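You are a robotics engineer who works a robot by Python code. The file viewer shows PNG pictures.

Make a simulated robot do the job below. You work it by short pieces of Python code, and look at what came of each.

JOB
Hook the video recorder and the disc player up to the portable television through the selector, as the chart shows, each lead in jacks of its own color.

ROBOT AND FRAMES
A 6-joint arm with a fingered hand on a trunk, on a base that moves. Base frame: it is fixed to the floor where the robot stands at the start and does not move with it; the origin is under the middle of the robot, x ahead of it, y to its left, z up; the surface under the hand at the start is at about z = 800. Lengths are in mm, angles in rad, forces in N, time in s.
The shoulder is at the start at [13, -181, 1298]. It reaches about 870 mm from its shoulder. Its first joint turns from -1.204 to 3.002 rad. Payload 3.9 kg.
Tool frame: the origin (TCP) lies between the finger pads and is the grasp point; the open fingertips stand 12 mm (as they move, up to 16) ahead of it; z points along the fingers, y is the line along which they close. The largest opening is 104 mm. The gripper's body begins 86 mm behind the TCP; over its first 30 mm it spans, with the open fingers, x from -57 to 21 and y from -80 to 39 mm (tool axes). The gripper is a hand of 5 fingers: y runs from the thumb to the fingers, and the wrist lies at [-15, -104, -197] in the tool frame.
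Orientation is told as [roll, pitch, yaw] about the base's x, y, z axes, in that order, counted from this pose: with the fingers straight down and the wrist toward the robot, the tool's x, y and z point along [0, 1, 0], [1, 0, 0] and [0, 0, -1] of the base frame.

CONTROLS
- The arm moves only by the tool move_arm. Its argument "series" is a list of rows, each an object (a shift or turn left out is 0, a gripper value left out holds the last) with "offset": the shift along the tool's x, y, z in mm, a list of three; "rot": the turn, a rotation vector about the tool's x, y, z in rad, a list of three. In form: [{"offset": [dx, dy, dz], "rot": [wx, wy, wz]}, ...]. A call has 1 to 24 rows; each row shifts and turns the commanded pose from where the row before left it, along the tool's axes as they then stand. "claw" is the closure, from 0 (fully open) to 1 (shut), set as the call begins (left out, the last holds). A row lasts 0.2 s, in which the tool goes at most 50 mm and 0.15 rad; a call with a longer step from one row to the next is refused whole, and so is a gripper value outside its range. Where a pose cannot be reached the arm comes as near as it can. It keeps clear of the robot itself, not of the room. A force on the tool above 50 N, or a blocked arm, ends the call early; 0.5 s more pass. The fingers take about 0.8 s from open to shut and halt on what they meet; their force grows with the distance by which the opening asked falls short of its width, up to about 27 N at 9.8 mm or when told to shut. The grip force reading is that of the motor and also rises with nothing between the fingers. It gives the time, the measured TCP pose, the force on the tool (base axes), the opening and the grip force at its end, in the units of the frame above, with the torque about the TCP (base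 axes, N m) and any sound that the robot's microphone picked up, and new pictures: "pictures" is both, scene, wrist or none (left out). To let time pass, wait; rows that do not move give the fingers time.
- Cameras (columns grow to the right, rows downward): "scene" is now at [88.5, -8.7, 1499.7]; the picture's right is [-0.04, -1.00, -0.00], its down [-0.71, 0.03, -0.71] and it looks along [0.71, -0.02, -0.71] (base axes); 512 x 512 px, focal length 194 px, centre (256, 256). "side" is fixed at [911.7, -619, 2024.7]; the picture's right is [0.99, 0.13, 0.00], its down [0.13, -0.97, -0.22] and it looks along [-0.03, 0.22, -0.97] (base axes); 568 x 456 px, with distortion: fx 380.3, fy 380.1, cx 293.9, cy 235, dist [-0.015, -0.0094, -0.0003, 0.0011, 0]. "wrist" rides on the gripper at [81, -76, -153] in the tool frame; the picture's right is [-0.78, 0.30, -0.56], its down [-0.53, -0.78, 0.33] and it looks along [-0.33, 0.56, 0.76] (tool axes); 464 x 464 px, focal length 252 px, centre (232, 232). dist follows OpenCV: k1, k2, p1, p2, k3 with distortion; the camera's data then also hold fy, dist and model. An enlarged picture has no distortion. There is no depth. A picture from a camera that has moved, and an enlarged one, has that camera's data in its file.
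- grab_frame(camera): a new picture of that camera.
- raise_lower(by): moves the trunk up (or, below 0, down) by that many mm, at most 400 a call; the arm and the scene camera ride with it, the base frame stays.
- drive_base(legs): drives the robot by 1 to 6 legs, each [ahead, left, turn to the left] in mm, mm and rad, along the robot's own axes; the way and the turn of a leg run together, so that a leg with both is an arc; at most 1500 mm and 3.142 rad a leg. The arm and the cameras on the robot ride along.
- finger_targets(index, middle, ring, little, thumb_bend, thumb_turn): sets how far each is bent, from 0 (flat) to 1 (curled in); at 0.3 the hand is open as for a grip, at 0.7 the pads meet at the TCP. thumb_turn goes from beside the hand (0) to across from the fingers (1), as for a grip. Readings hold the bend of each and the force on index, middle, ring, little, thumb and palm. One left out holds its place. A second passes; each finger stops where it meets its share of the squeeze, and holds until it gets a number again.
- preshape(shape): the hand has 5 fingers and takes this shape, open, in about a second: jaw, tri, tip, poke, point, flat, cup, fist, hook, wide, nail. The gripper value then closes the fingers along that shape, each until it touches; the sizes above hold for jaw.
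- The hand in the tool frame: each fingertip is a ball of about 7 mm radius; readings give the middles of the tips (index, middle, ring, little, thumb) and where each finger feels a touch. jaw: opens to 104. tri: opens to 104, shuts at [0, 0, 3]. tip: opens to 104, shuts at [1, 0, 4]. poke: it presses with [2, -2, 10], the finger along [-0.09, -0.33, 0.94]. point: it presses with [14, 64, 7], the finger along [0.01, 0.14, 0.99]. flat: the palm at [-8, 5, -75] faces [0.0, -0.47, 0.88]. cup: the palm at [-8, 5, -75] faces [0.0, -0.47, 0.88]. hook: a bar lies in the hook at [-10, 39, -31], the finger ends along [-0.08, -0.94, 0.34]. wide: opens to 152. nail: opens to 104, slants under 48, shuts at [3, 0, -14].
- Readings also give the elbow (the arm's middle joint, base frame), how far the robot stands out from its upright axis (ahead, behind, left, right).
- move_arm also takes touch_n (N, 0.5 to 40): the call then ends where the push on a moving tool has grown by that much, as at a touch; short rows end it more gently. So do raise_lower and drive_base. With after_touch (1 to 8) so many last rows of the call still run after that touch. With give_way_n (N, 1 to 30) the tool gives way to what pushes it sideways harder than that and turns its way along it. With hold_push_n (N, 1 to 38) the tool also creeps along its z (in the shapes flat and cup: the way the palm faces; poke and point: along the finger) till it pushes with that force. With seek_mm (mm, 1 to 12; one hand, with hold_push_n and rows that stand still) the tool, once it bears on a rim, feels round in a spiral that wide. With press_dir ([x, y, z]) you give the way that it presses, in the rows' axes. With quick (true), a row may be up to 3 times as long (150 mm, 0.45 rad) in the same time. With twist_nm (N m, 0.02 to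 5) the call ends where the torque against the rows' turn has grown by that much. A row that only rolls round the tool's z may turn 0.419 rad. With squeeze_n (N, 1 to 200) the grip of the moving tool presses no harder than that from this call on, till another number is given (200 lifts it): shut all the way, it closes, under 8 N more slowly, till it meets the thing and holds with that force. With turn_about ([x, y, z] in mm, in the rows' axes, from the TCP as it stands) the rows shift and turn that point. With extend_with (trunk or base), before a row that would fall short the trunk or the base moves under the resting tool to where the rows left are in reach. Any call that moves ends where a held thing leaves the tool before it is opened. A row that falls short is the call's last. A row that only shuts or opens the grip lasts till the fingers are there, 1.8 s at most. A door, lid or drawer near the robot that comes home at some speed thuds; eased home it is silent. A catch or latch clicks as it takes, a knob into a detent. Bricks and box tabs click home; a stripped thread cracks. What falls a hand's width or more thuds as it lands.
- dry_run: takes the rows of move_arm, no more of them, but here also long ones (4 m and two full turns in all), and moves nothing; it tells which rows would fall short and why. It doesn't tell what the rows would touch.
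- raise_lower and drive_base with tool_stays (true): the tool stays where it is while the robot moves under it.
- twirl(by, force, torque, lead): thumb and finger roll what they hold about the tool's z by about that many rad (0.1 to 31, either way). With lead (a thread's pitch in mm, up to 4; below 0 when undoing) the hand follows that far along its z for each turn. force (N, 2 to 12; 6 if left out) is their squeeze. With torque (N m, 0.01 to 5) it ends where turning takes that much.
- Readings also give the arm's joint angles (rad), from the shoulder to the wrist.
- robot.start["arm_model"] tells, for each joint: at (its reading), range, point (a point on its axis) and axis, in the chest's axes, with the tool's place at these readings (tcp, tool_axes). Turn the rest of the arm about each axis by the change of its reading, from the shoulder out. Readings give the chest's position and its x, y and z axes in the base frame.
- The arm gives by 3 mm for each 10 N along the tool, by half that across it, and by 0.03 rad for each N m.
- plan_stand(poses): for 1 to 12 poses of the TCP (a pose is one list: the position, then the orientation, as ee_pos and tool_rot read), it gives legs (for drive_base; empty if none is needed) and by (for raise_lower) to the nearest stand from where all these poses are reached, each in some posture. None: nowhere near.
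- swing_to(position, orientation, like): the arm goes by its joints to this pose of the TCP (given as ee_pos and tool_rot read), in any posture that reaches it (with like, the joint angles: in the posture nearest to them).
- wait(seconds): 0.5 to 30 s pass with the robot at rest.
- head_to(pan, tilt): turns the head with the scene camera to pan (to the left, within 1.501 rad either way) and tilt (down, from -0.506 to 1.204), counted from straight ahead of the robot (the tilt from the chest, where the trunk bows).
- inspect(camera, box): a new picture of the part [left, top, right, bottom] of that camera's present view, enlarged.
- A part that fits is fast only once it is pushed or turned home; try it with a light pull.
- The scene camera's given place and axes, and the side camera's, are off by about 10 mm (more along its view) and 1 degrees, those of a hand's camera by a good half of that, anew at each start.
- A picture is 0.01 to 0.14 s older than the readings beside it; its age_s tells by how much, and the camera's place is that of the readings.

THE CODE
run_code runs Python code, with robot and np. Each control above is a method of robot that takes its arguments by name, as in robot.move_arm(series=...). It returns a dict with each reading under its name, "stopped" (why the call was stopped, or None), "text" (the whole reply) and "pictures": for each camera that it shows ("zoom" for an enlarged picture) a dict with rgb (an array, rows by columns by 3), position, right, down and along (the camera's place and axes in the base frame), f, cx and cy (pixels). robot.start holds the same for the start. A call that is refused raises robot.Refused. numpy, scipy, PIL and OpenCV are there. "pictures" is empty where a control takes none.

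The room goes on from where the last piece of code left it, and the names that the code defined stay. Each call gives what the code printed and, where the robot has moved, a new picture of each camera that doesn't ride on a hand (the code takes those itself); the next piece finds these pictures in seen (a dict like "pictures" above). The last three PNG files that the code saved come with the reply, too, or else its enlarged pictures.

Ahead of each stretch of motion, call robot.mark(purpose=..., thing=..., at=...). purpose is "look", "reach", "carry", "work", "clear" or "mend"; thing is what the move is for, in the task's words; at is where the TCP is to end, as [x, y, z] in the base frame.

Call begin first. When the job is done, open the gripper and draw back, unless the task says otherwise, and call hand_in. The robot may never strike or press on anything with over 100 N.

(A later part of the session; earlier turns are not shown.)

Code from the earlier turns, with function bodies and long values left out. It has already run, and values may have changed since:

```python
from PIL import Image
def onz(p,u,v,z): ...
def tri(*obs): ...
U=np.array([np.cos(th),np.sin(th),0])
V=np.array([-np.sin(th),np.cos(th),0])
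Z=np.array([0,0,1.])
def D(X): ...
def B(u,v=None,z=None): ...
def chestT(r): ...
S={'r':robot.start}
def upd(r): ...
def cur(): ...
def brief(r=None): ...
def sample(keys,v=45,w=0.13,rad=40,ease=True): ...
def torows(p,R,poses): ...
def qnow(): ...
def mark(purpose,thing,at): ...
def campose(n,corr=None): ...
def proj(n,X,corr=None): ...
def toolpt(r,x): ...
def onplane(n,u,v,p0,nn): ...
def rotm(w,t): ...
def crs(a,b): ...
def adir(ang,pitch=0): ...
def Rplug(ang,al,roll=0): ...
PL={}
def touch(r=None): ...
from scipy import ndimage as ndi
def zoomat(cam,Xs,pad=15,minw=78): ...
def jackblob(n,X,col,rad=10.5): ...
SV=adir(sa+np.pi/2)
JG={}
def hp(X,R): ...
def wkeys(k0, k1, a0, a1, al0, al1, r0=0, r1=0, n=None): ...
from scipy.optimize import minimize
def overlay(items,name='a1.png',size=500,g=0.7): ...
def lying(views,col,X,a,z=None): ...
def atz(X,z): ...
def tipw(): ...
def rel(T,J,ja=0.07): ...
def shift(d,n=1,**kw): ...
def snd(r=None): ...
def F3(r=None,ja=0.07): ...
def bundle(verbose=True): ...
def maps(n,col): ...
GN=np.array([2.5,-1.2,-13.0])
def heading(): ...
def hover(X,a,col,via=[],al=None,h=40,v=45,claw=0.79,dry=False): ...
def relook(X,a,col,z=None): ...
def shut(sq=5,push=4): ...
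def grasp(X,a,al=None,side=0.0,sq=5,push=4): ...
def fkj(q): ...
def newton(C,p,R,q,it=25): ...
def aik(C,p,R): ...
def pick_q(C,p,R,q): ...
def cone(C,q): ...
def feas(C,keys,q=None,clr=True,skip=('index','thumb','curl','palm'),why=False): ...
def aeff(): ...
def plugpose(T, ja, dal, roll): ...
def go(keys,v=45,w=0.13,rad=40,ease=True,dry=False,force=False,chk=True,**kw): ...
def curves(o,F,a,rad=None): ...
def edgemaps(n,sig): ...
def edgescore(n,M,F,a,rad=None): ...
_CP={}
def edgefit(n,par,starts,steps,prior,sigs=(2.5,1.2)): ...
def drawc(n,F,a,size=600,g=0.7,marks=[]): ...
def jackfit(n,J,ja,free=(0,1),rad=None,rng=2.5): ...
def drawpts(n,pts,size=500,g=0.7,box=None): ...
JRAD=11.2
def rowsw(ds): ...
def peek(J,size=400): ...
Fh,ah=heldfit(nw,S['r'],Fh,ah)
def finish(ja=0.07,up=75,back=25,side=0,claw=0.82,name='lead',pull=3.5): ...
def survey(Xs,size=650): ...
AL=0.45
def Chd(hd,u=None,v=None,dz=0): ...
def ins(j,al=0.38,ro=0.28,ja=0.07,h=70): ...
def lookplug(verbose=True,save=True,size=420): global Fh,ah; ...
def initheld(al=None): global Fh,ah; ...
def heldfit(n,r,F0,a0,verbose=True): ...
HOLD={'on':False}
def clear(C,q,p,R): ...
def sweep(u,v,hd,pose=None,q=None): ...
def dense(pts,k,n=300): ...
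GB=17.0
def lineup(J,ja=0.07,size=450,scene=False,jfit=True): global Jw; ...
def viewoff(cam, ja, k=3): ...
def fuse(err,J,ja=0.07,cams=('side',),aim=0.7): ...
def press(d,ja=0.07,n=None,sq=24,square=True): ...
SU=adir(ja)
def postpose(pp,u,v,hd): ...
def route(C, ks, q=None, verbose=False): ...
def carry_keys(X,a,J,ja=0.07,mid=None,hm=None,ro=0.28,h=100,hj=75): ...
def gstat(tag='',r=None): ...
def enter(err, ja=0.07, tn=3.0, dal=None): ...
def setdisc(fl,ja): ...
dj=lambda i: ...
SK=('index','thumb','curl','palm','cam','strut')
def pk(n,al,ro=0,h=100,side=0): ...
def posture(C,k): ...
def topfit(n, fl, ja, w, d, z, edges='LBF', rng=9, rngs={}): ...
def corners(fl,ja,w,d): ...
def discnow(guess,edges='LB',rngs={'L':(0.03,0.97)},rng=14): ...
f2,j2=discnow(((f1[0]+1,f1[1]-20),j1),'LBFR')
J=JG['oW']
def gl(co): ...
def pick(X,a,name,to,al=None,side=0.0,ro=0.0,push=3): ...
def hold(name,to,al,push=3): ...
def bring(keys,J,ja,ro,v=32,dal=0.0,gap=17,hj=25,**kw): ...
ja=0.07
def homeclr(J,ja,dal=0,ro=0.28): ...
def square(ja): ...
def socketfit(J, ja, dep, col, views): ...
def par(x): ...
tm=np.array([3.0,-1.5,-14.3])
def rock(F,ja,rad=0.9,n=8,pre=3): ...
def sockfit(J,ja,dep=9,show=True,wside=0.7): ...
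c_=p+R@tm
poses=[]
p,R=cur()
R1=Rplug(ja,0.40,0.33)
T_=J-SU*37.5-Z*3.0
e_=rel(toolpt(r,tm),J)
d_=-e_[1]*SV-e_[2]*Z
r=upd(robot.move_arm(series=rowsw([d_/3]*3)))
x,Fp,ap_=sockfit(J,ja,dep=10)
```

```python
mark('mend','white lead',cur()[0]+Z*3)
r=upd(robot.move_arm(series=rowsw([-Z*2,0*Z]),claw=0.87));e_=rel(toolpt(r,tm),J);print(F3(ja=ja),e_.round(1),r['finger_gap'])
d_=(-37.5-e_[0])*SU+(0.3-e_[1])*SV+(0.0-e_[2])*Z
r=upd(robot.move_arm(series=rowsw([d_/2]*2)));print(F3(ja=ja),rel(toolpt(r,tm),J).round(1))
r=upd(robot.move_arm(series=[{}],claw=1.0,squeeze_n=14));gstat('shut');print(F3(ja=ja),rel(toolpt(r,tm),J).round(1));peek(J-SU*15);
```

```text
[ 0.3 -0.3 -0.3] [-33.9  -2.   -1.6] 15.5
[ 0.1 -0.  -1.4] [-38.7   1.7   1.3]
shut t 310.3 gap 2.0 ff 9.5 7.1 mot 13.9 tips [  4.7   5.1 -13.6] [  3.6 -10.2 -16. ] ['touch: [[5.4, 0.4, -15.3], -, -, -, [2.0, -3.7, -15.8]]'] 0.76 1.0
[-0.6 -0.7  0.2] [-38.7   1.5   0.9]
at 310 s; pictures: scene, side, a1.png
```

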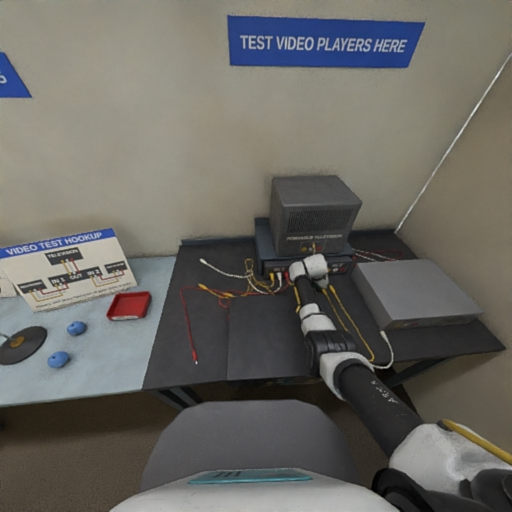

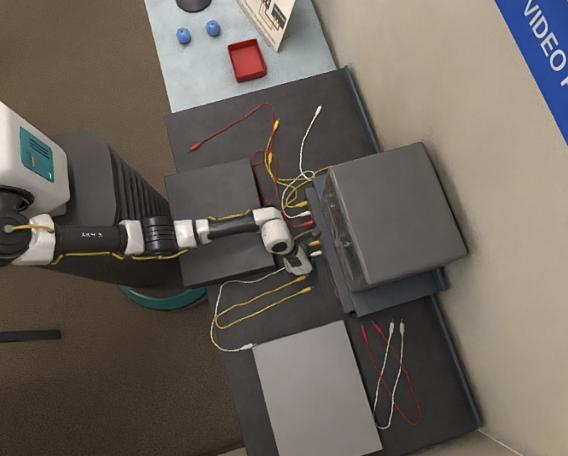

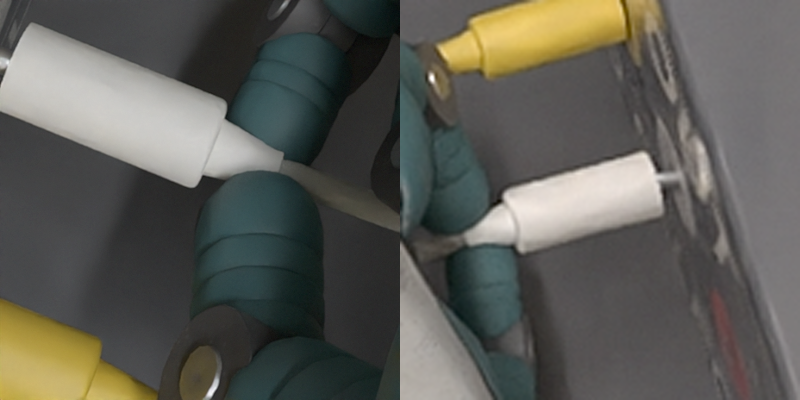

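```python
mark('work','white lead',cur()[0]+SU*8);p0=cur()[0];ims=[]
for i in range(9):
    r=upd(robot.move_arm(series=rowsw([SU*1.1]*2),give_way_n=1.0))
    nd=zoomat('side',[J],pad=3,minw=72);ims.append(drawpts(nd,[],220,box=(proj(nd,J-SU*6),50)))
    print(i,'moved',rel(cur()[0],p0,ja).round(1),'F',F3(ja=ja),r['finger forces'],snd(),r['t'])
    if snd() or -F3(ja=ja)[0]>22 or r['finger forces'][0]<2: break
Image.fromarray(np.hstack(ims)).save('a1.png')
```

```text
0 moved [-0.3 -0.9 -1.4] F [-5.2 -1.8  0.2] [11.2, 0.0, 0.0, 0.0, 8.3, 0.1] [] 311.2
1 moved [-0.1 -0.6 -0.4] F [-6.6 -1.5  0.2] [11.9, 0.1, 0.0, 0.0, 8.9, 0.0] [] 312.1
2 moved [ 1.1 -1.8 -1.9] F [-9.5 -0.7  0.1] [12.7, 0.0, 0.1, 0.0, 9.3, 0.0] [] 312.7
3 moved [ 3.7 -0.7 -1.7] F [-8.2 -2.   0. ] [12.8, 0.0, 0.0, 0.0, 9.1, 0.1] ['heard: snap'] 313.6
at 314 s; pictures: scene, side, a1.png
```

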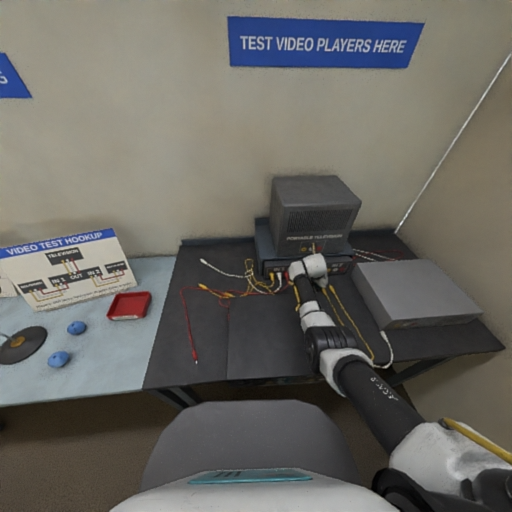

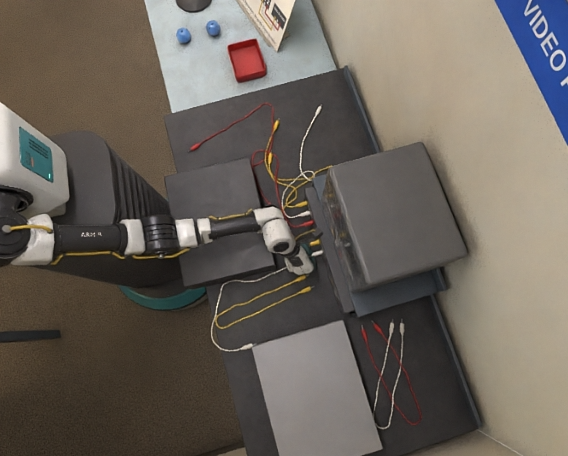

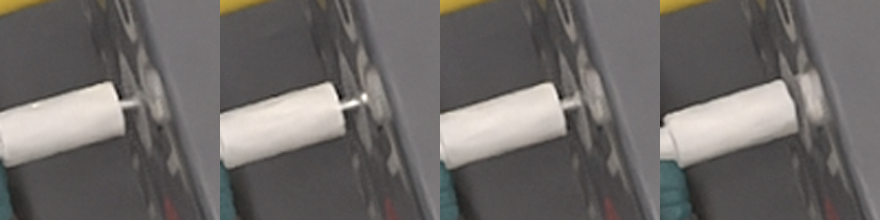

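```python
HOLD['on']=False
print(finish(ja,up=100,back=25,side=-25,claw=0.82,name='white lead'));brief()
nd=zoomat('side',[B(380,-640,806),B(520,-1000,806),B(800,-640,806),B(800,-950,806)],pad=8)
overlay([(nd,[],[])],size=750,name='a1.png')
```

```text
pull: F [ 2.  -1.4  0.2] moved [-0.3 -0.4  1.2] []
open gap 19.6 [0.0, 0.0, 0.0, 0.0, 0.1, 0.0] [-0.3  0.5  0.1] []
[]
True
t 317.1 stop None D [ 716.6 -740.4  925.8] rpy [0.411, 0.328, -1.141] F [-0.1  0.5 -0.3] M [-0.05, -0.03, -0.03] gap 18.9 ff [0.0, 0.0, 0.0, 0.1, 0.0, 0.0] q [0.571, 0.04, 0.0, 1.278, -0.274, -1.473, 1.644]
at 317 s; pictures: scene, side, a1.png
```

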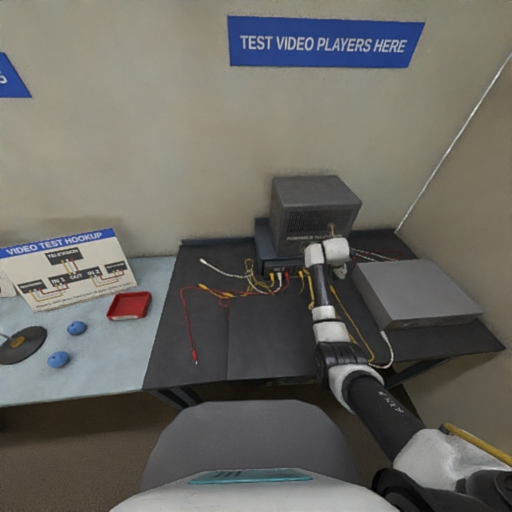

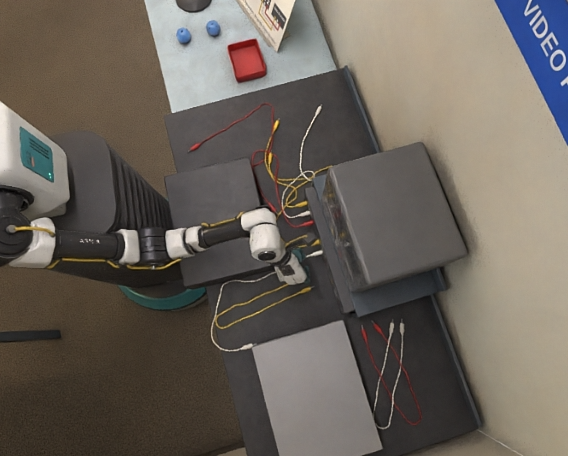

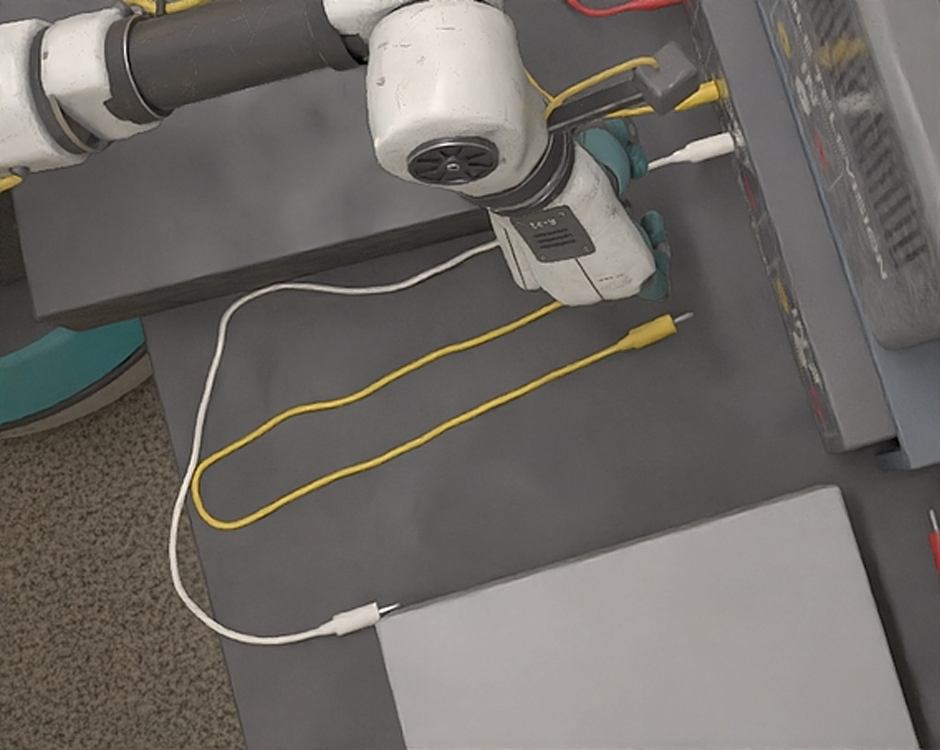

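```python
kd=750/453;tip=onz(nd,398/kd,606/kd,806);rear=onz(nd,333/kd,626/kd,806);d=D(tip-rear);a=np.arctan2(d[1],d[0]);X=atz(tip-adir(a)*31,806.2)
n1=zoomat('side',[X],pad=5);n2=zoomat('scene',[X],pad=5,minw=60)
X,a,s=lying([n2],'w',X,a);print(D(X).round(1),np.degrees(a),s);PL['wB2']=(X,a)
overlay([(n,[(X+GB*adir(a),adir(a))],[]) for n in (n1,n2)],size=400)
C=chestT(S['r']);initheld()
print(feas(C,pk('wB2',AL),why=True,skip=SK))
for pu,pv in [(480,-520),(520,-500),(470,-580),(540,-560),(560,-460)]:
    print(pu,pv,[(h_,feas(C,[hp(B(pu,pv,z_),Rplug(np.radians(h_),AL)) for z_ in (950,901)],why=True,skip=SK)) for h_ in (10,50,90)])
```

```text
[ 488.8 -942.2  806.2] 4.835869150186842 513.9713707063804
(0.43, 'fore-rec')
480 -520 [(10, (-1, 'start')), (50, (-1, 'start')), (90, (0.0, 'lim'))]
520 -500 [(10, (-1, 'start')), (50, (-1, 'start')), (90, (-1, 'start'))]
470 -580 [(10, (-1, 'start')), (50, (-1, 'start')), (90, (0.17, 'lim'))]
540 -560 [(10, (-1, 'start')), (50, (-1, 'start')), (90, (0.28, 'lim'))]
560 -460 [(10, (-1, 'start')), (50, (-1, 'start')), (90, (-1, 'start'))]
at 317 s; pictures: a1.png
```

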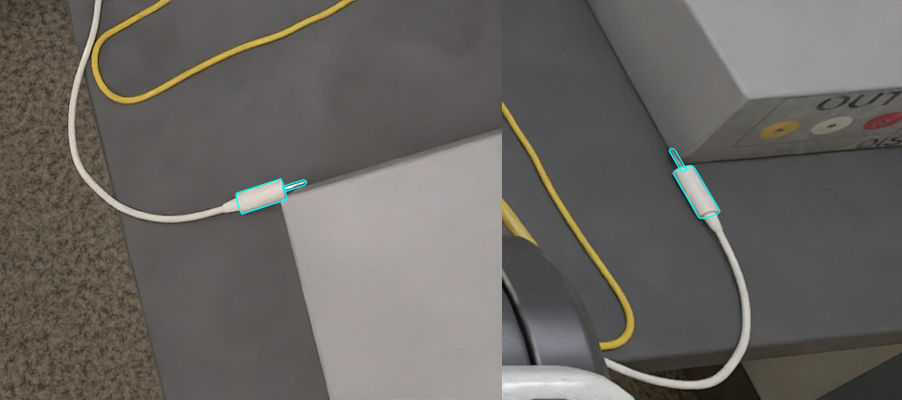

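```python
for pu,pv,h_ in [(540,-560,90),(540,-540,100),(530,-520,110),(550,-520,100),(520,-540,110)]:
    print(pu,pv,h_,feas(C,[hp(B(pu,pv,z_),Rplug(np.radians(h_),AL)) for z_ in (950,901)],why=True,skip=SK))
X,a=PL['wB2'];X=X-adir(a)*1.5
mark('reach','white lead',X)
via=[hp(B(620,-830,935),Rplug(0.07,0.43,0.2))]
hover(X,a,'w',via=via,dry=True)
X,a=hover(X,a,'w',via=via,claw=0.8)
```

```text
540 -560 90 (0.28, 'lim')
540 -540 100 (0.28, 'lim')
530 -520 110 (0.26, 'lim')
550 -520 100 (0.2, 'lim')
520 -540 110 (0.36, 'lim')
n 9 err 0 margin 0.48 maxdq 0.13 end [-0.26  0.57  0.    1.66 -0.18 -1.05  1.95] | clear [('index-disc', 4, 6), ('curl-disc', 12, 6)]
  min cone 0.51
plug [ 490.5 -942.   806.2] 6.0 shift [3.2 0.  0. ] score 216
at 320 s; pictures: scene, side, a1.png
```

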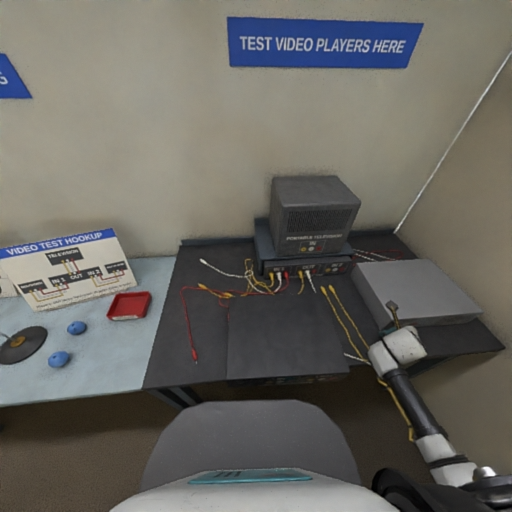

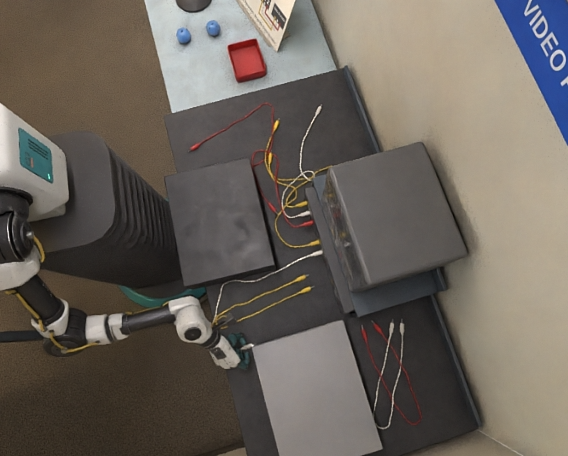

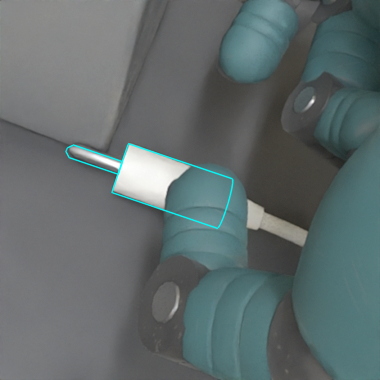

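```python
PK=B(532,-538,901);apk=np.radians(102)
ok=pick(X-adir(a)*1.0,a,'white lead',PK,side=0.5)
if ok:
    p,R=cur();k1=(p+Z*45+V*15-U*12,R);k2=hp(B(490,-860,945),Rplug(0.45,AL));k3=hp(PK+Z*55-V*60,Rplug(apk-0.1,AL))
    keys=[k1,k2]+wkeys(k2,k3,0.45,apk-0.1,AL,AL)+[hp(PK+Z*30,Rplug(apk,AL)),hp(PK+Z*8,Rplug(apk,AL))]
    go(keys,dry=True);r=go(keys,v=36,rad=25);print(r['finger forces'],r['force'],snd());lookplug()
    print(rel(cur()[1]@ah,0,apk).round(2),D(tipw()).round(1))
```

```text
down G [ 487.6 -943.4  806.4] [-2.1 -1.1  0.2] [0.2, -0.7, 2.3] ['touch: [-, -, -, -, [-1.6, -20.3, -6.6]]']
shut G [ 485.8 -943.   807.4] gap 8.0 [5.7, 0.0, 0.1, 0.1, 5.0, 0.0] ['touch: [[2.6, 7.1, -12.2], -, -, -, [2.0, -7.9, -12.8]]'] [1.0, 0.4, 3.6]
lifted [8.7, 0.1, 0.1, 0.0, 8.7, 0.0] ['touch: [[3.7, 4.7, -13.9], -, -, -, [2.5, -7.2, -13.5]]']
held [23.4]: ahead 20.5 off [-1.3  0.3  3.2] al 22.7 yaw -2.7
n 16 err 0 margin 0.29 maxdq 0.2 end [ 0.01 -0.11  0.    2.02  0.4  -1.44 -0.03] | clear [('plug-rec', 5, 15), ('plug-disc', 10, 0), ('curl-rec', 12, 15), ('thumb-rec', 14, 15), ('index-rec', 15, 15)]
  min cone 0.3
[8.4, 0.1, 0.0, 0.0, 8.4, 0.0] [-0.1, -1.1, 0.1] []
held [21.6]: ahead 21.1 off [-1.2 -2.   2.9] al 21.8 yaw -0.4
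[ 1.   -0.04  0.07] [ 524.2 -534.4  940.5]
at 329 s; pictures: scene, side, a1.png
```

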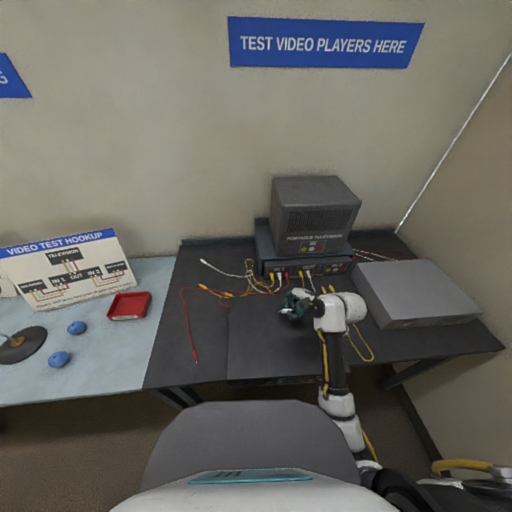

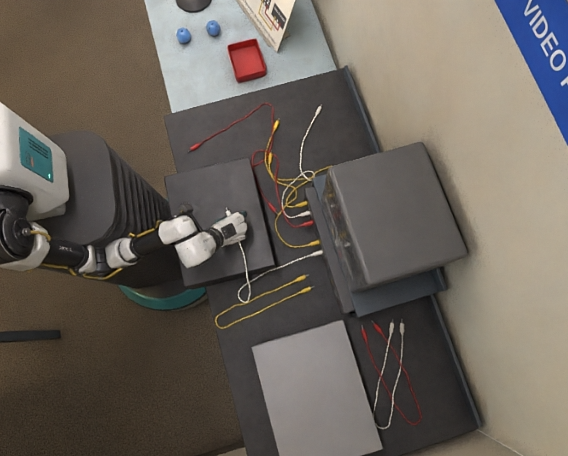

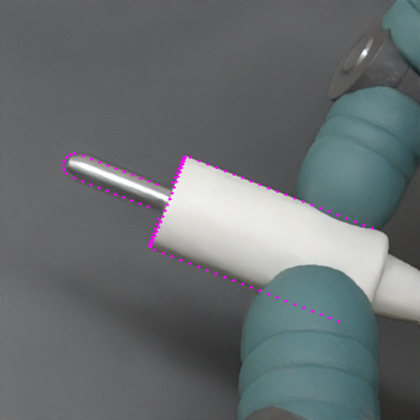

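```python
print(S['r']['text']);print(D(toolpt(S['r'],GN)).round(1),np.degrees(heading()))
p,R=cur();print(robot.dry_run(series=torows(p,R,[hp(PK+Z*8,Rplug(apk,AL))]))['text'])
```

```text
t: 329.2
ee_pos: [695.7, -345.3, 928.4]
tool_rot: [0.447, 0.001, 0.518]
force: [-0.1, -1.1, 0.1]
moment: [-0.02, -0.01, -0.02]
finger_gap: 6.3
finger_force: 11.3
shape: nail
bend: [0.75, 1.0, 1.0, 1.0, 0.5, 1.0]
finger forces: [8.4, 0.1, 0.0, 0.0, 8.4, 0.0]
fingertips: [[4.2, 8.5, -14.0], [-7.2, -2.2, -59.1], [-25.8, -4.6, -65.7], [-36.9, -5.5, -70.3], [3.5, -13.1, -15.1]]
touch: [[2.7, 3.6, -12.2], -, -, -, [2.4, -7.4, -13.8]]
joint angles: [0.016, -0.012, 0.0, 2.119, 0.449, -1.506, 0.093]
elbow: [363.5, -523.2, 989.1]
out of reach, approached as far as the arm can: row 16 (row 16: the arm would meet the robot's body; short by 31.0 mm and 0.052 rad)
joints allow a turn about the tool's z of: [0.0, -1.745]
trunk travel left (down, up): [-422.0, 36.0]
robot x, y, heading: [261.9, -372.2, 0.348]
stands out: [472.0, 308.0, 284.0, 285.0]
chest position: [234.3, -385.6, 1319.7]
chest axes: [[0.9408, 0.339, -0.0044], [-0.339, 0.9408, 0.002], [0.0048, -0.0004, 1.0]]
head pan, tilt: [-0.037, 0.775]
[ 532.1 -568.7  941.2] 99.37921378777665
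would fall short: row 1 (row 1: the arm would meet the robot's body; short by 44.0 mm and 0.052 rad; the last pose is in reach with the trunk moved by -100.0 mm; with extend_with the robot looks for a place from which the rows are in reach)
fingertips at the last pose, as now bent (base frame): [[690.0, -312.0, 909.0], [697.0, -344.0, 945.0], [705.0, -360.0, 944.0], [711.0, -371.0, 942.0], [672.0, -324.0, 910.0]]
at 329 s; pictures: scene, side
```

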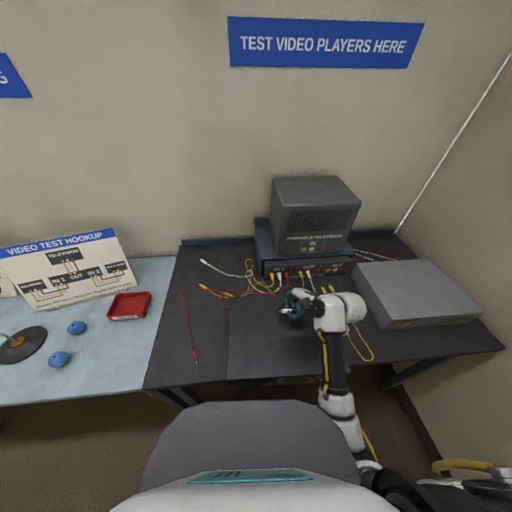

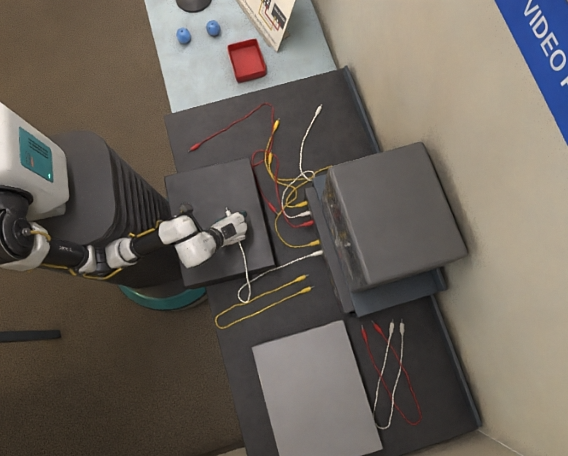

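```python
def dr(keys,**kw):
    p,R=cur();rows=torows(p,R,sample([(p,R)]+list(keys),v=45,w=0.13,rad=25))
    if len(rows)>24: rows=torows(p,R,sample([(p,R)]+list(keys),v=45*len(rows)/21,w=0.13*len(rows)/21,rad=25))
    t=robot.dry_run(series=rows)['text'].split('\n')[0];return 'ok' if t.startswith('every') else t[:170]
for pu,pv,h_ in [(550,-570,100),(565,-570,100),(550,-585,100),(535,-580,105),(560,-560,110),(575,-550,110),(550,-600,95)]:
    print(pu,pv,h_,dr([hp(B(pu,pv,z_),Rplug(np.radians(h_),AL)) for z_ in (925,899)]))
```

```text
550 -570 100 ok
565 -570 100 ok
550 -585 100 ok
535 -580 105 ok
560 -560 110 ok
575 -550 110 ok
550 -600 95 ok
at 329 s; pictures: scene, side
```

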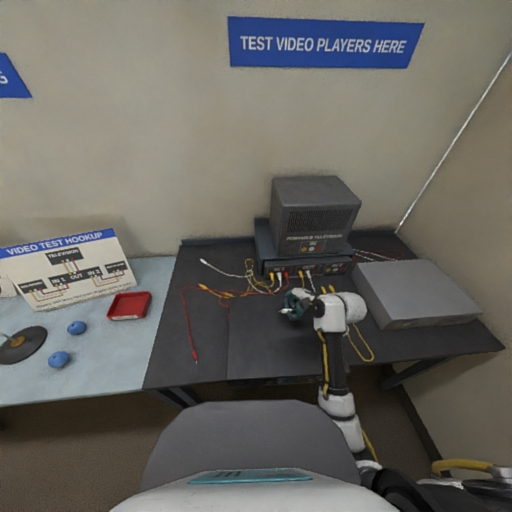

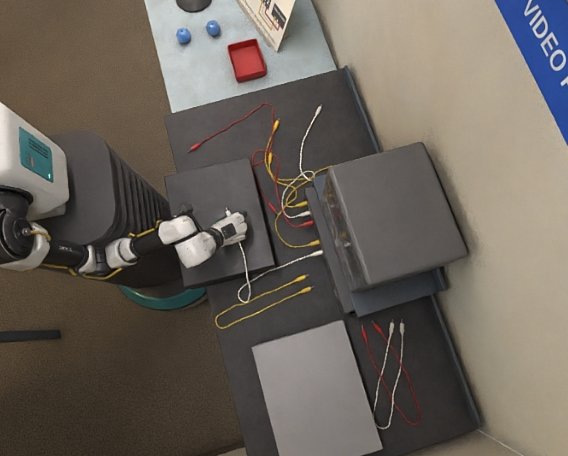

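```python
_go0=go
def go(keys,v=45,w=0.13,rad=40,ease=True,dry=False,force=False,chk=True,**kw):
    if dry or not force:
        t=dr(keys)
        if dry: print('  robot:',t)
        elif t!='ok': raise Exception('robot dry run: '+t)
    r=_go0(keys,v,w,rad,ease,dry,force,chk,**kw)
    if not dry and 'out of reach' in r['text']: print([l for l in r['text'].split('\n') if 'out of reach' in l])
    return r
def setdown(Xp,ap_,name,al=None,claw=0.76):
    al=AL if al is None else al;R=Rplug(ap_,al)
    r=go([hp(Xp+Z*20,R),hp(Xp+Z*6,R)],v=15,rad=8,force=True);r=shift(-Z*9,3,touch_n=2.0);print('down',D(toolpt(r,GN)).round(1),r['force'],touch())
    mark('clear',name,Xp+Z*50);r=upd(robot.move_arm(series=[{}]*2,claw=claw));HOLD['on']=False;print(r['finger_gap'],r['finger forces'])
PK=B(556,-566,901);apk=np.radians(104);setdown(PK,apk,'white lead')
r=shift(Z*45,3);print(r['force'])
n1=zoomat('wrist',[PK],pad=60)
nd=zoomat('side',[B(380,-640,806),B(520,-1000,806),B(800,-640,806),B(800,-950,806)],pad=8)
overlay([(n1,[],[]),(nd,[],[])],size=560,name='a1.png')
```

```text
STOPPED stopped in row 3: the force on the tool changed by as much as was asked; th
down [ 553.1 -563.3  902.2] [0.7, -1.1, 0.5] ['touch: [[5.2, 3.5, -10.3], -, -, -, [5.2, -9.1, -13.6]]']
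25.2 [0.0, 0.0, 0.0, 0.0, 1.7, 0.0]
[0.2, 0.1, 0.3]
at 335 s; pictures: scene, side, a1.png
```

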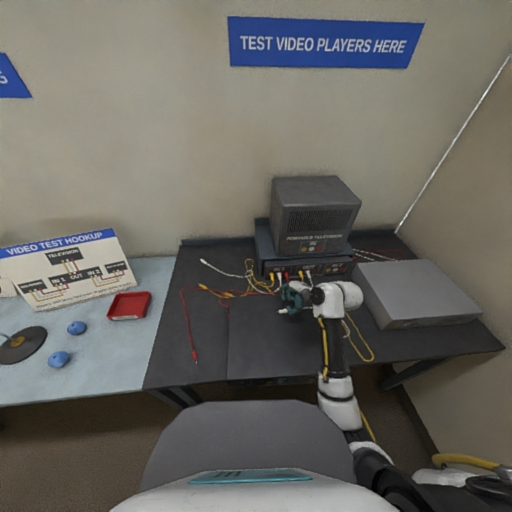

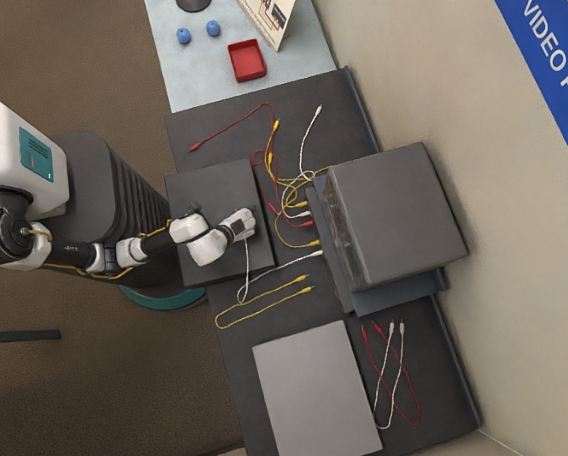

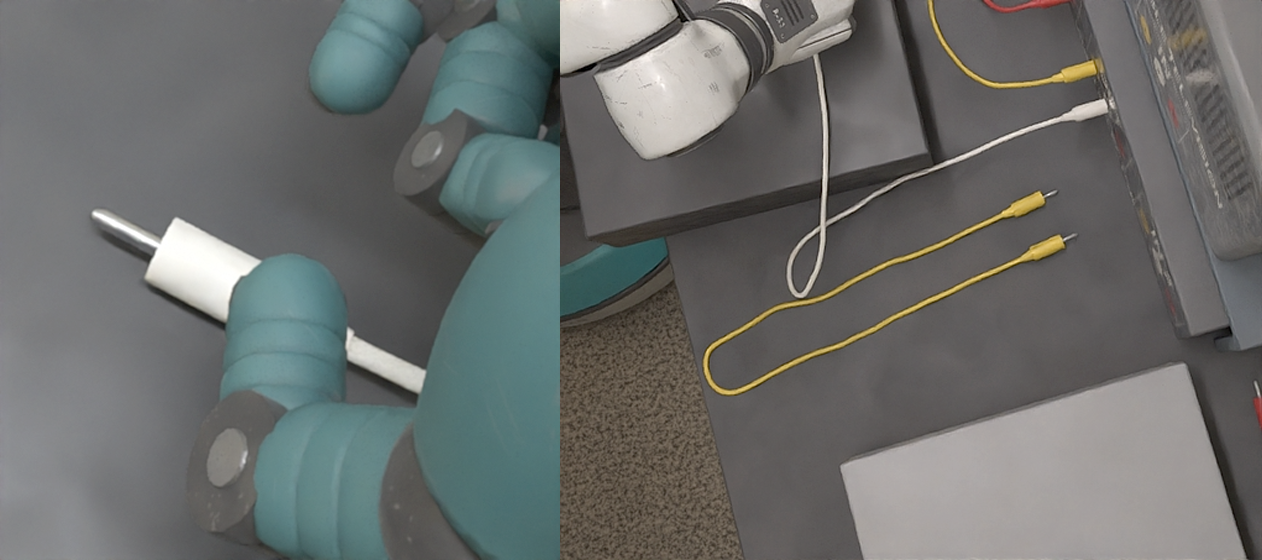

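```python
nd=zoomat('side',[PL['yC1'][0],PL['yC2'][0]],pad=10);ns=zoomat('scene',[PL['yC1'][0],PL['yC2'][0]],pad=6,minw=60)
for n in ('yC1','yC2'):
    X1,a1,s=lying([nd],'y',*PL[n]);PL[n]=(X1,a1);print(n,D(X1).round(1),np.degrees(a1).round(1),s)
PL['wB2']=(PK,apk)
nsD=zoomat('scene',[JG['dY'],JG['dR']],pad=6,minw=60);mk=[]
for c in 'YWR':
    b=jackblob(nsD,JG['d'+c],c.lower());Xj=onplane(nsD,*b[0],JG['d'+c],adir(j2));print(c,D(Xj).round(1),rel(Xj,JG['d'+c],j2).round(1));mk.append(b[0])
overlay([(nsD,[],mk)],size=420)
X,a=PL['yC1'];al=0.24;p,R=cur();h0=heading();k0=(p+Z*15,R);hv=hp(X+Z*115,Rplug(a,al,0.05))
via=[k0]+wkeys(k0,hv,h0,a,AL,al,0,0.05)
keys=via+[hp(X+Z*38,Rplug(a,al,0.05))];go(keys+[hp(X,Rplug(a,al,0.05))],dry=True)
initheld(0.19);Jd=JG['dY'];ck=[hp(X,Rplug(a,al,0.05)),hp(X+Z*60,Rplug(a,al,0.05)),hp(B(560,-880,930),Rplug(0.1,al)),plugpose(Jd-adir(j2)*25+Z*85,j2,0,0.0),plugpose(Jd-adir(j2)*17,j2,0,0.0),plugpose(Jd+adir(j2)*8,j2,0,0.0)]
print(route(chestT(S['r']),ck,verbose=True))
```

```text
yC1 [ 696.2 -773.3  806.2] 9.6 411.4569516289902
yC2 [ 703.9 -812.7  806.2] 11.1 413.23284003789917
Y [ 516.2 -991.9  837. ] [0.  0.5 1. ]
W [  518.3 -1027.1   839.1] [-0.  -0.9  3.1]
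R [  520.3 -1060.6   836.3] [-0.  -0.6  0.3]
  robot: ok
n 17 err 0 margin 0.38 maxdq 0.17 end [ 0.58  0.03  0.    0.73 -0.61 -1.05  1.71] | clear [('index-desk', 4, 16), ('curl-desk', 6, 16), ('thumb-desk', 7, 16), ('neck-rec', 8, 16), ('fore-rec', 10, 16)]
  min cone 0.31
n 12 err 0 margin 0.43 maxdq 0.22 end [-0.04  0.59  0.    1.45 -0.06 -1.22  1.67] | clear [('thumb-disc', 13, 11), ('index-disc', 14, 11), ('palm-disc', 17, 11), ('curl-disc', 27, 11), ('index-desk', 29, 0)]
(0, np.float64(0.38), np.float64(0.31), ('neck', 'rec'), 33)
at 335 s; pictures: scene, side, a1.png
```

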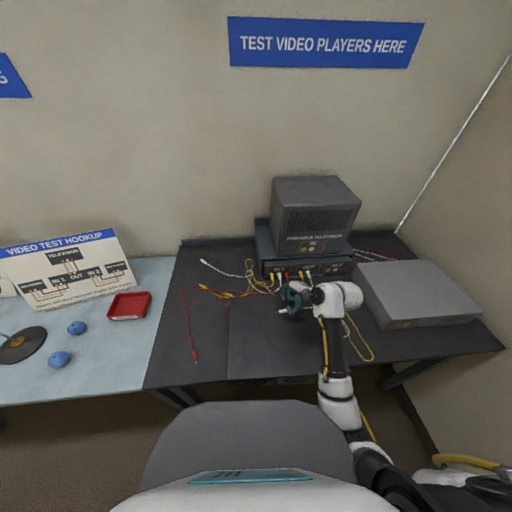

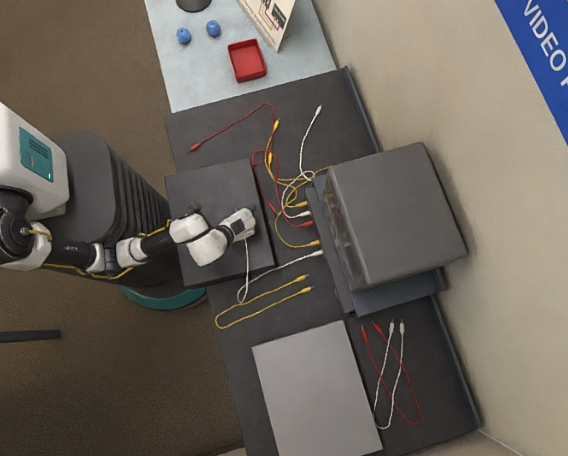

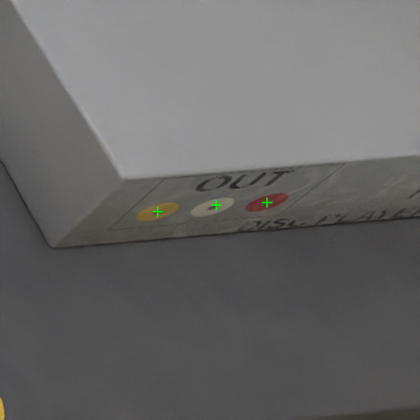

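```python
mark('reach','yellow lead',X)
go(keys,v=45,claw=0.82,rad=30);X,a=relook(X,a,'y');brief()
C=chestT(S['r']);k=hp(X,Rplug(a,al,0.05));q_=pick_q(C,*k,qnow());print([(k_[0]+'-'+k_[1],int(d)) for k_,d in sorted(clear(C,q_,*k).items(),key=lambda x:x[1])[:6]])
```

```text
plug [ 697.6 -771.   806.2] 12.6 shift [1.7 2.1 0. ] score 320
t 339.3 stop None D [ 700.2 -772.1  829.7] rpy [0.234, 0.049, -1.052] F [0.7 0.4 0.3] M [0.0, 0.0, 0.0] gap 17.8 ff [0.1, 0.0, 0.0, 0.1, 0.0, 0.0] q [0.548, 0.017, 0.0, 0.923, -0.578, -1.194, 1.616]
[('index-desk', 4), ('curl-desk', 6), ('thumb-desk', 7), ('neck-rec', 8), ('fore-rec', 11), ('palm-rec', 17)]
at 339 s; pictures: scene, side, a1.png
```

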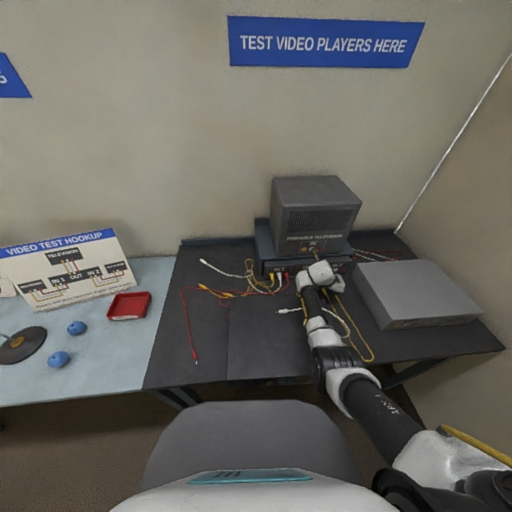

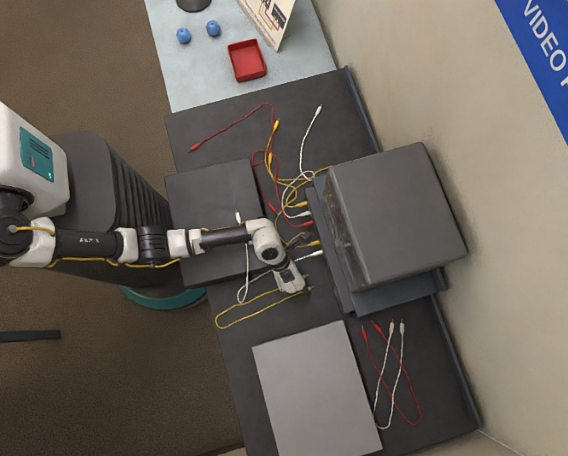

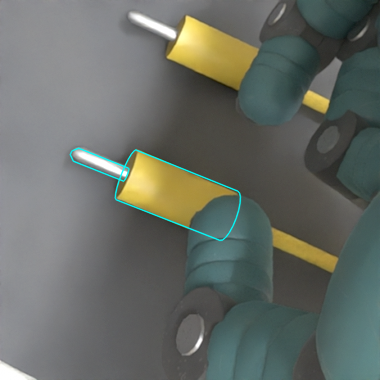

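```python
jd=j2;SUd=adir(jd)
ok=pick(X,a,'yellow lead',plugpose(Jd-SUd*17,jd,0,0)[0],al=al,side=1.0,ro=0.05)
if ok:
    p,R=cur();k=plugpose(Jd-SUd*62+Z*22,jd,0.0,0.0)
    keys=[(p+Z*60-V*8,R),hp(B(590,-885,985),Rplug(0.12,al)),(k[0]+Z*95+SUd*25+V*20,k[1]),k];go(keys,dry=True)
    r=go(keys,v=40,rad=40);print(r['finger forces'],r['force'],snd());lookplug(save=False)
    nwD=zoomat('wrist',[JG['dY'],JG['dR']],pad=25);nd=zoomat('side',[B(380,-700,806),B(520,-1100,806),B(800,-700,806),B(800,-950,806)],pad=8)
    overlay([(nwD,[],[proj(nwD,JG['d'+c]) for c in 'YWR']),(nd,[],[])],size=560)
```

```text
down G [ 695.2 -770.2  807.6] [-2.1  1.3  1.4] [-0.5, -0.1, 0.4] ['touch: [[-1.8, 20.3, -7.8], -, -, -, -]']
shut G [ 694.9 -771.5  807.4] gap 8.1 [6.9, 0.0, 0.0, 0.1, 5.4, 0.0] ['touch: [[1.7, 6.5, -13.6], -, -, -, [3.4, -6.3, -14.0]]'] [-0.3, -0.9, 3.3]
lifted [20.9, 0.0, 0.0, 0.0, 19.8, 0.1] ['touch: [[3.3, 4.4, -10.1], -, -, -, [4.4, -6.8, -12.9]]']
held [24.8]: ahead 18.2 off [-0.8 -1.1  3.2] al 13.6 yaw 0.1
  robot: ok
n 13 err 0 margin 0.34 maxdq 0.32 end [-0.45  0.88  0.    1.76  0.09 -1.18  2.  ] | clear []
  min cone 0.11
n 14 err 0 margin 0.35 maxdq 0.31 end [-0.45  0.88  0.    1.76  0.09 -1.18  2.  ] | clear [('plug-desk', 29, 0)]
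cone 0.08269450595359086
Traceback (most recent call last):
  File "code200", line 6, in <module>
    r=go(keys,v=40,rad=40);print(r['finger forces'],r['force'],snd());lookplug(save=False)
  File "code197", line 7, in go
    r=_go0(keys,v,w,rad,ease,dry,force,chk,**kw)
  File "code80", line 10, in go
    check(poses);print('cone',cn);raise Exception('path refused by my check')
                                  ^^^^^^^^^^^^^^^^^^^^^^^^^^^^^^^^^^^^^^^^^^^
Exception: path refused by my check
at 345 s; pictures: scene, side, a1.png
```

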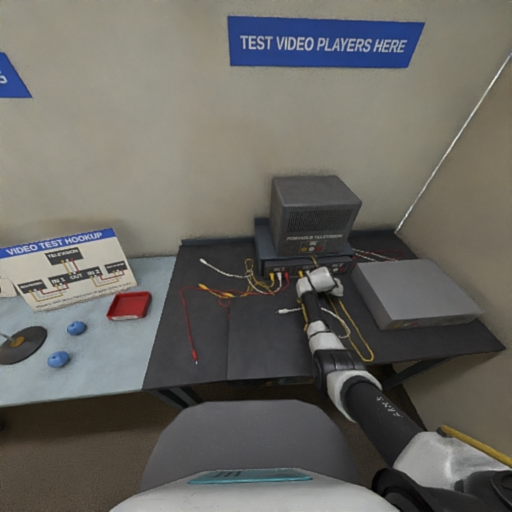

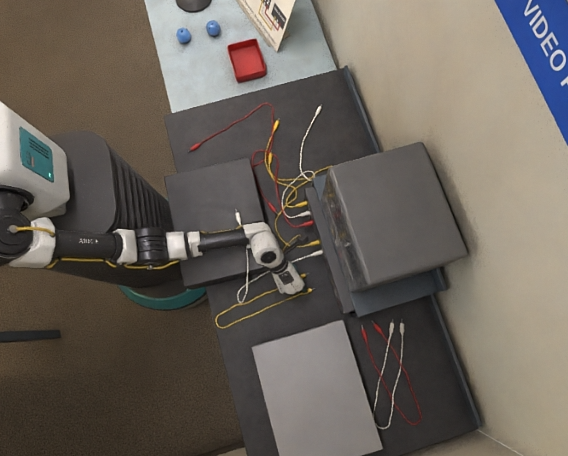

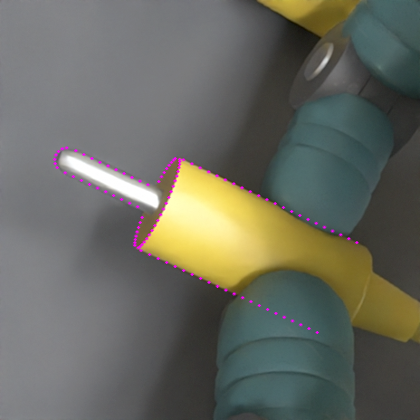

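```python
p,R=cur();k=plugpose(Jd-SUd*55+Z*14,jd,0.0,0.0)
keys=[(p+Z*45-V*10,R),hp(B(590,-860,920),Rplug(0.15,al)),hp(B(465,-915,900),Rplug(0.08,al)),k];go(keys,dry=True)
r=upd(robot.move_arm(series=rowsw([Z*3]),squeeze_n=14));gstat()
if r['finger forces'][0]>4:
    r=go(keys,v=40,rad=40);gstat();print(r['force'],snd());lookplug(save=False)
    nwD=zoomat('wrist',[JG['dY'],JG['dR']],pad=25);nd=zoomat('side',[B(380,-700,806),B(520,-1100,806),B(800,-700,806),B(800,-950,806)],pad=8)
    overlay([(nwD,[],[proj(nwD,JG['d'+c]) for c in 'YWR']),(nd,[],[])],size=560)
```

```text
robot: ok
n 11 err 0 margin 0.44 maxdq 0.19 end [-0.4   0.82  0.    1.71  0.06 -1.17  1.95] | clear [('index-disc', 27, 6), ('plug-disc', 29, 8)]
  min cone 0.37
 t 345.2 gap 5.3 ff 14.3 13.9 mot 15.3 tips [  4.3   9.4 -14.3] [  3.  -11.6 -15.3] ['touch: [[4.1, 4.8, -12.4], -, -, -, [4.1, -7.1, -13.3]]'] 0.75 0.5
 t 348.8 gap 5.4 ff 12.9 12.2 mot 13.9 tips [  3.9   8.8 -13.7] [  3.  -11.6 -15.3] ['touch: [[3.0, 4.2, -12.8], -, -, -, [3.0, -7.5, -12.9]]'] 0.75 0.5
[0.2, -0.4, 1.0] []
held [22.0]: ahead 19.8 off [-0.8 -1.5  3.1] al 14.6 yaw 1.0
at 349 s; pictures: scene, side, a1.png
```

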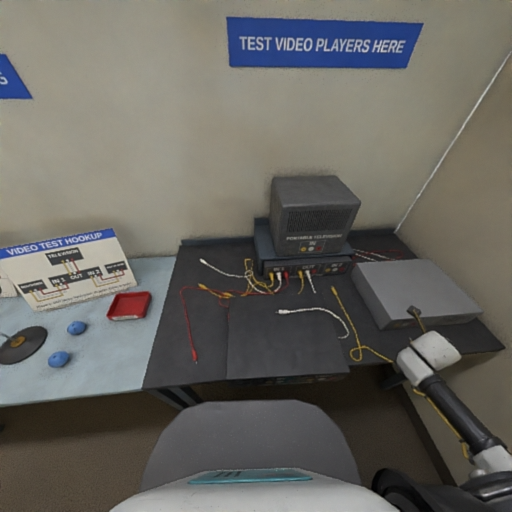

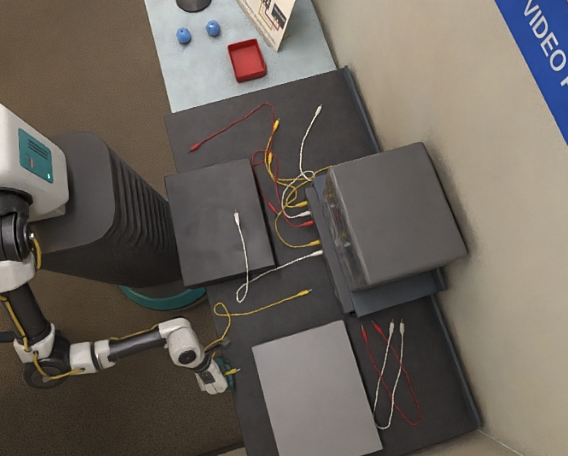

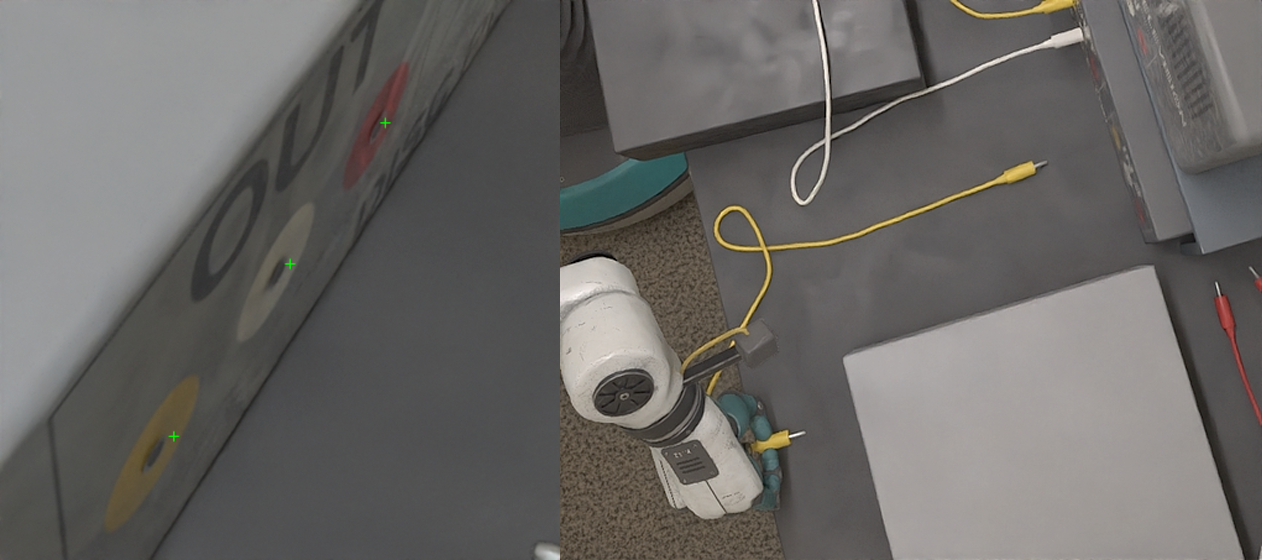

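```python
def ringscore(n,M,J,ja,rad=None):
    rad=rad or JRAD;t=np.linspace(0,2*np.pi,72,endpoint=False)[:,None];uv=proj(n,J+rad*(np.cos(t)*adir(ja+np.pi/2)+np.sin(t)*Z));tt=np.roll(uv,-1,0)-np.roll(uv,1,0);tt/=np.linalg.norm(tt,axis=1,keepdims=True)+1e-9;c=[uv[:,1]-.5,uv[:,0]-.5]
    m=[ndi.map_coordinates(M[i],c,order=1) for i in range(3)];return np.sqrt(np.sqrt(np.maximum(m[0]*tt[:,1]**2-2*m[1]*tt[:,0]*tt[:,1]+m[2]*tt[:,0]**2,0))).mean(),uv
def ringray(n,J,ja,rng=5):
    # centre pixel of a jack's ring: search across the line of sight
    _CP[n]=campose(n);vd=J-_CP[n][0];vd/=np.linalg.norm(vd);e1=crs(vd,Z);e1/=np.linalg.norm(e1);e2=crs(vd,e1);M=edgemaps(n,1.5);g=np.arange(-rng,rng+.01,0.5)
    f_=lambda x:-ringscore(n,M,J+e1*x[0]+e2*x[1],ja)[0];b=min((np.array([i,j]) for i in g for j in g),key=f_)
    s=minimize(f_,b,method='Nelder-Mead',options=dict(initial_simplex=np.vstack([b,b+np.eye(2)*0.3]),xatol=0.02,fatol=1e-4));Jn=J+e1*s.x[0]+e2*s.x[1];return proj(n,Jn),ringscore(n,M,Jn,ja)[1][::3]
pw=[];ps=[];RY={}
for c in 'YWR':
    uw,p1=ringray(nwD,JG['d'+c],jd);us,p2=ringray(nsD,JG['d'+c],jd);pw.append(p1);ps.append(p2);RY[c]=(uw,us)
    Xj,e=tri((nwD,*uw),(nsD,*us));print(c,D(Xj).round(1),e,'wrist on z=836.7',D(onz(nwD,*uw,836.7)).round(1),'scene',D(onz(nsD,*us,836.7)).round(1))
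Image.fromarray(np.hstack([drawpts(nwD,np.vstack(pw),520),drawpts(nsD,np.vstack(ps),520)])).save('a1.png')
nd_=zoomat('side',[tipw()],pad=5);print(D(campose(nwD)[0]).round(),D(campose(nsD)[0]).round())
n_,m,vals,_=viewoff('side',jd);print(n_.round(2),vals.round(1))
```

```text
Y [ 514.1 -986.   843.5] [1.2, 1.2] wrist on z=836.7 [ 516.9 -988.2  836.7] scene [ 516.2 -991.9  836.7]
W [  517.5 -1022.7   839.7] [1.0, 1.0] wrist on z=836.7 [  519.  -1023.8   836.7] scene [  518.2 -1026.1   836.7]
R [  521.7 -1061.7   833.2] [1.0, 1.0] wrist on z=836.7 [  520.8 -1057.5   836.7] scene [  520.  -1059.9   836.7]
[ 475. -922. 1002.] [ 201. -446. 1527.]
[-0.01 -1.    0.08] [[ 1.3 -2.  27.1]
 [ 1.3 -1.9 27. ]
 [ 1.3 -1.8 26.7]]
at 349 s; pictures: a1.png
```

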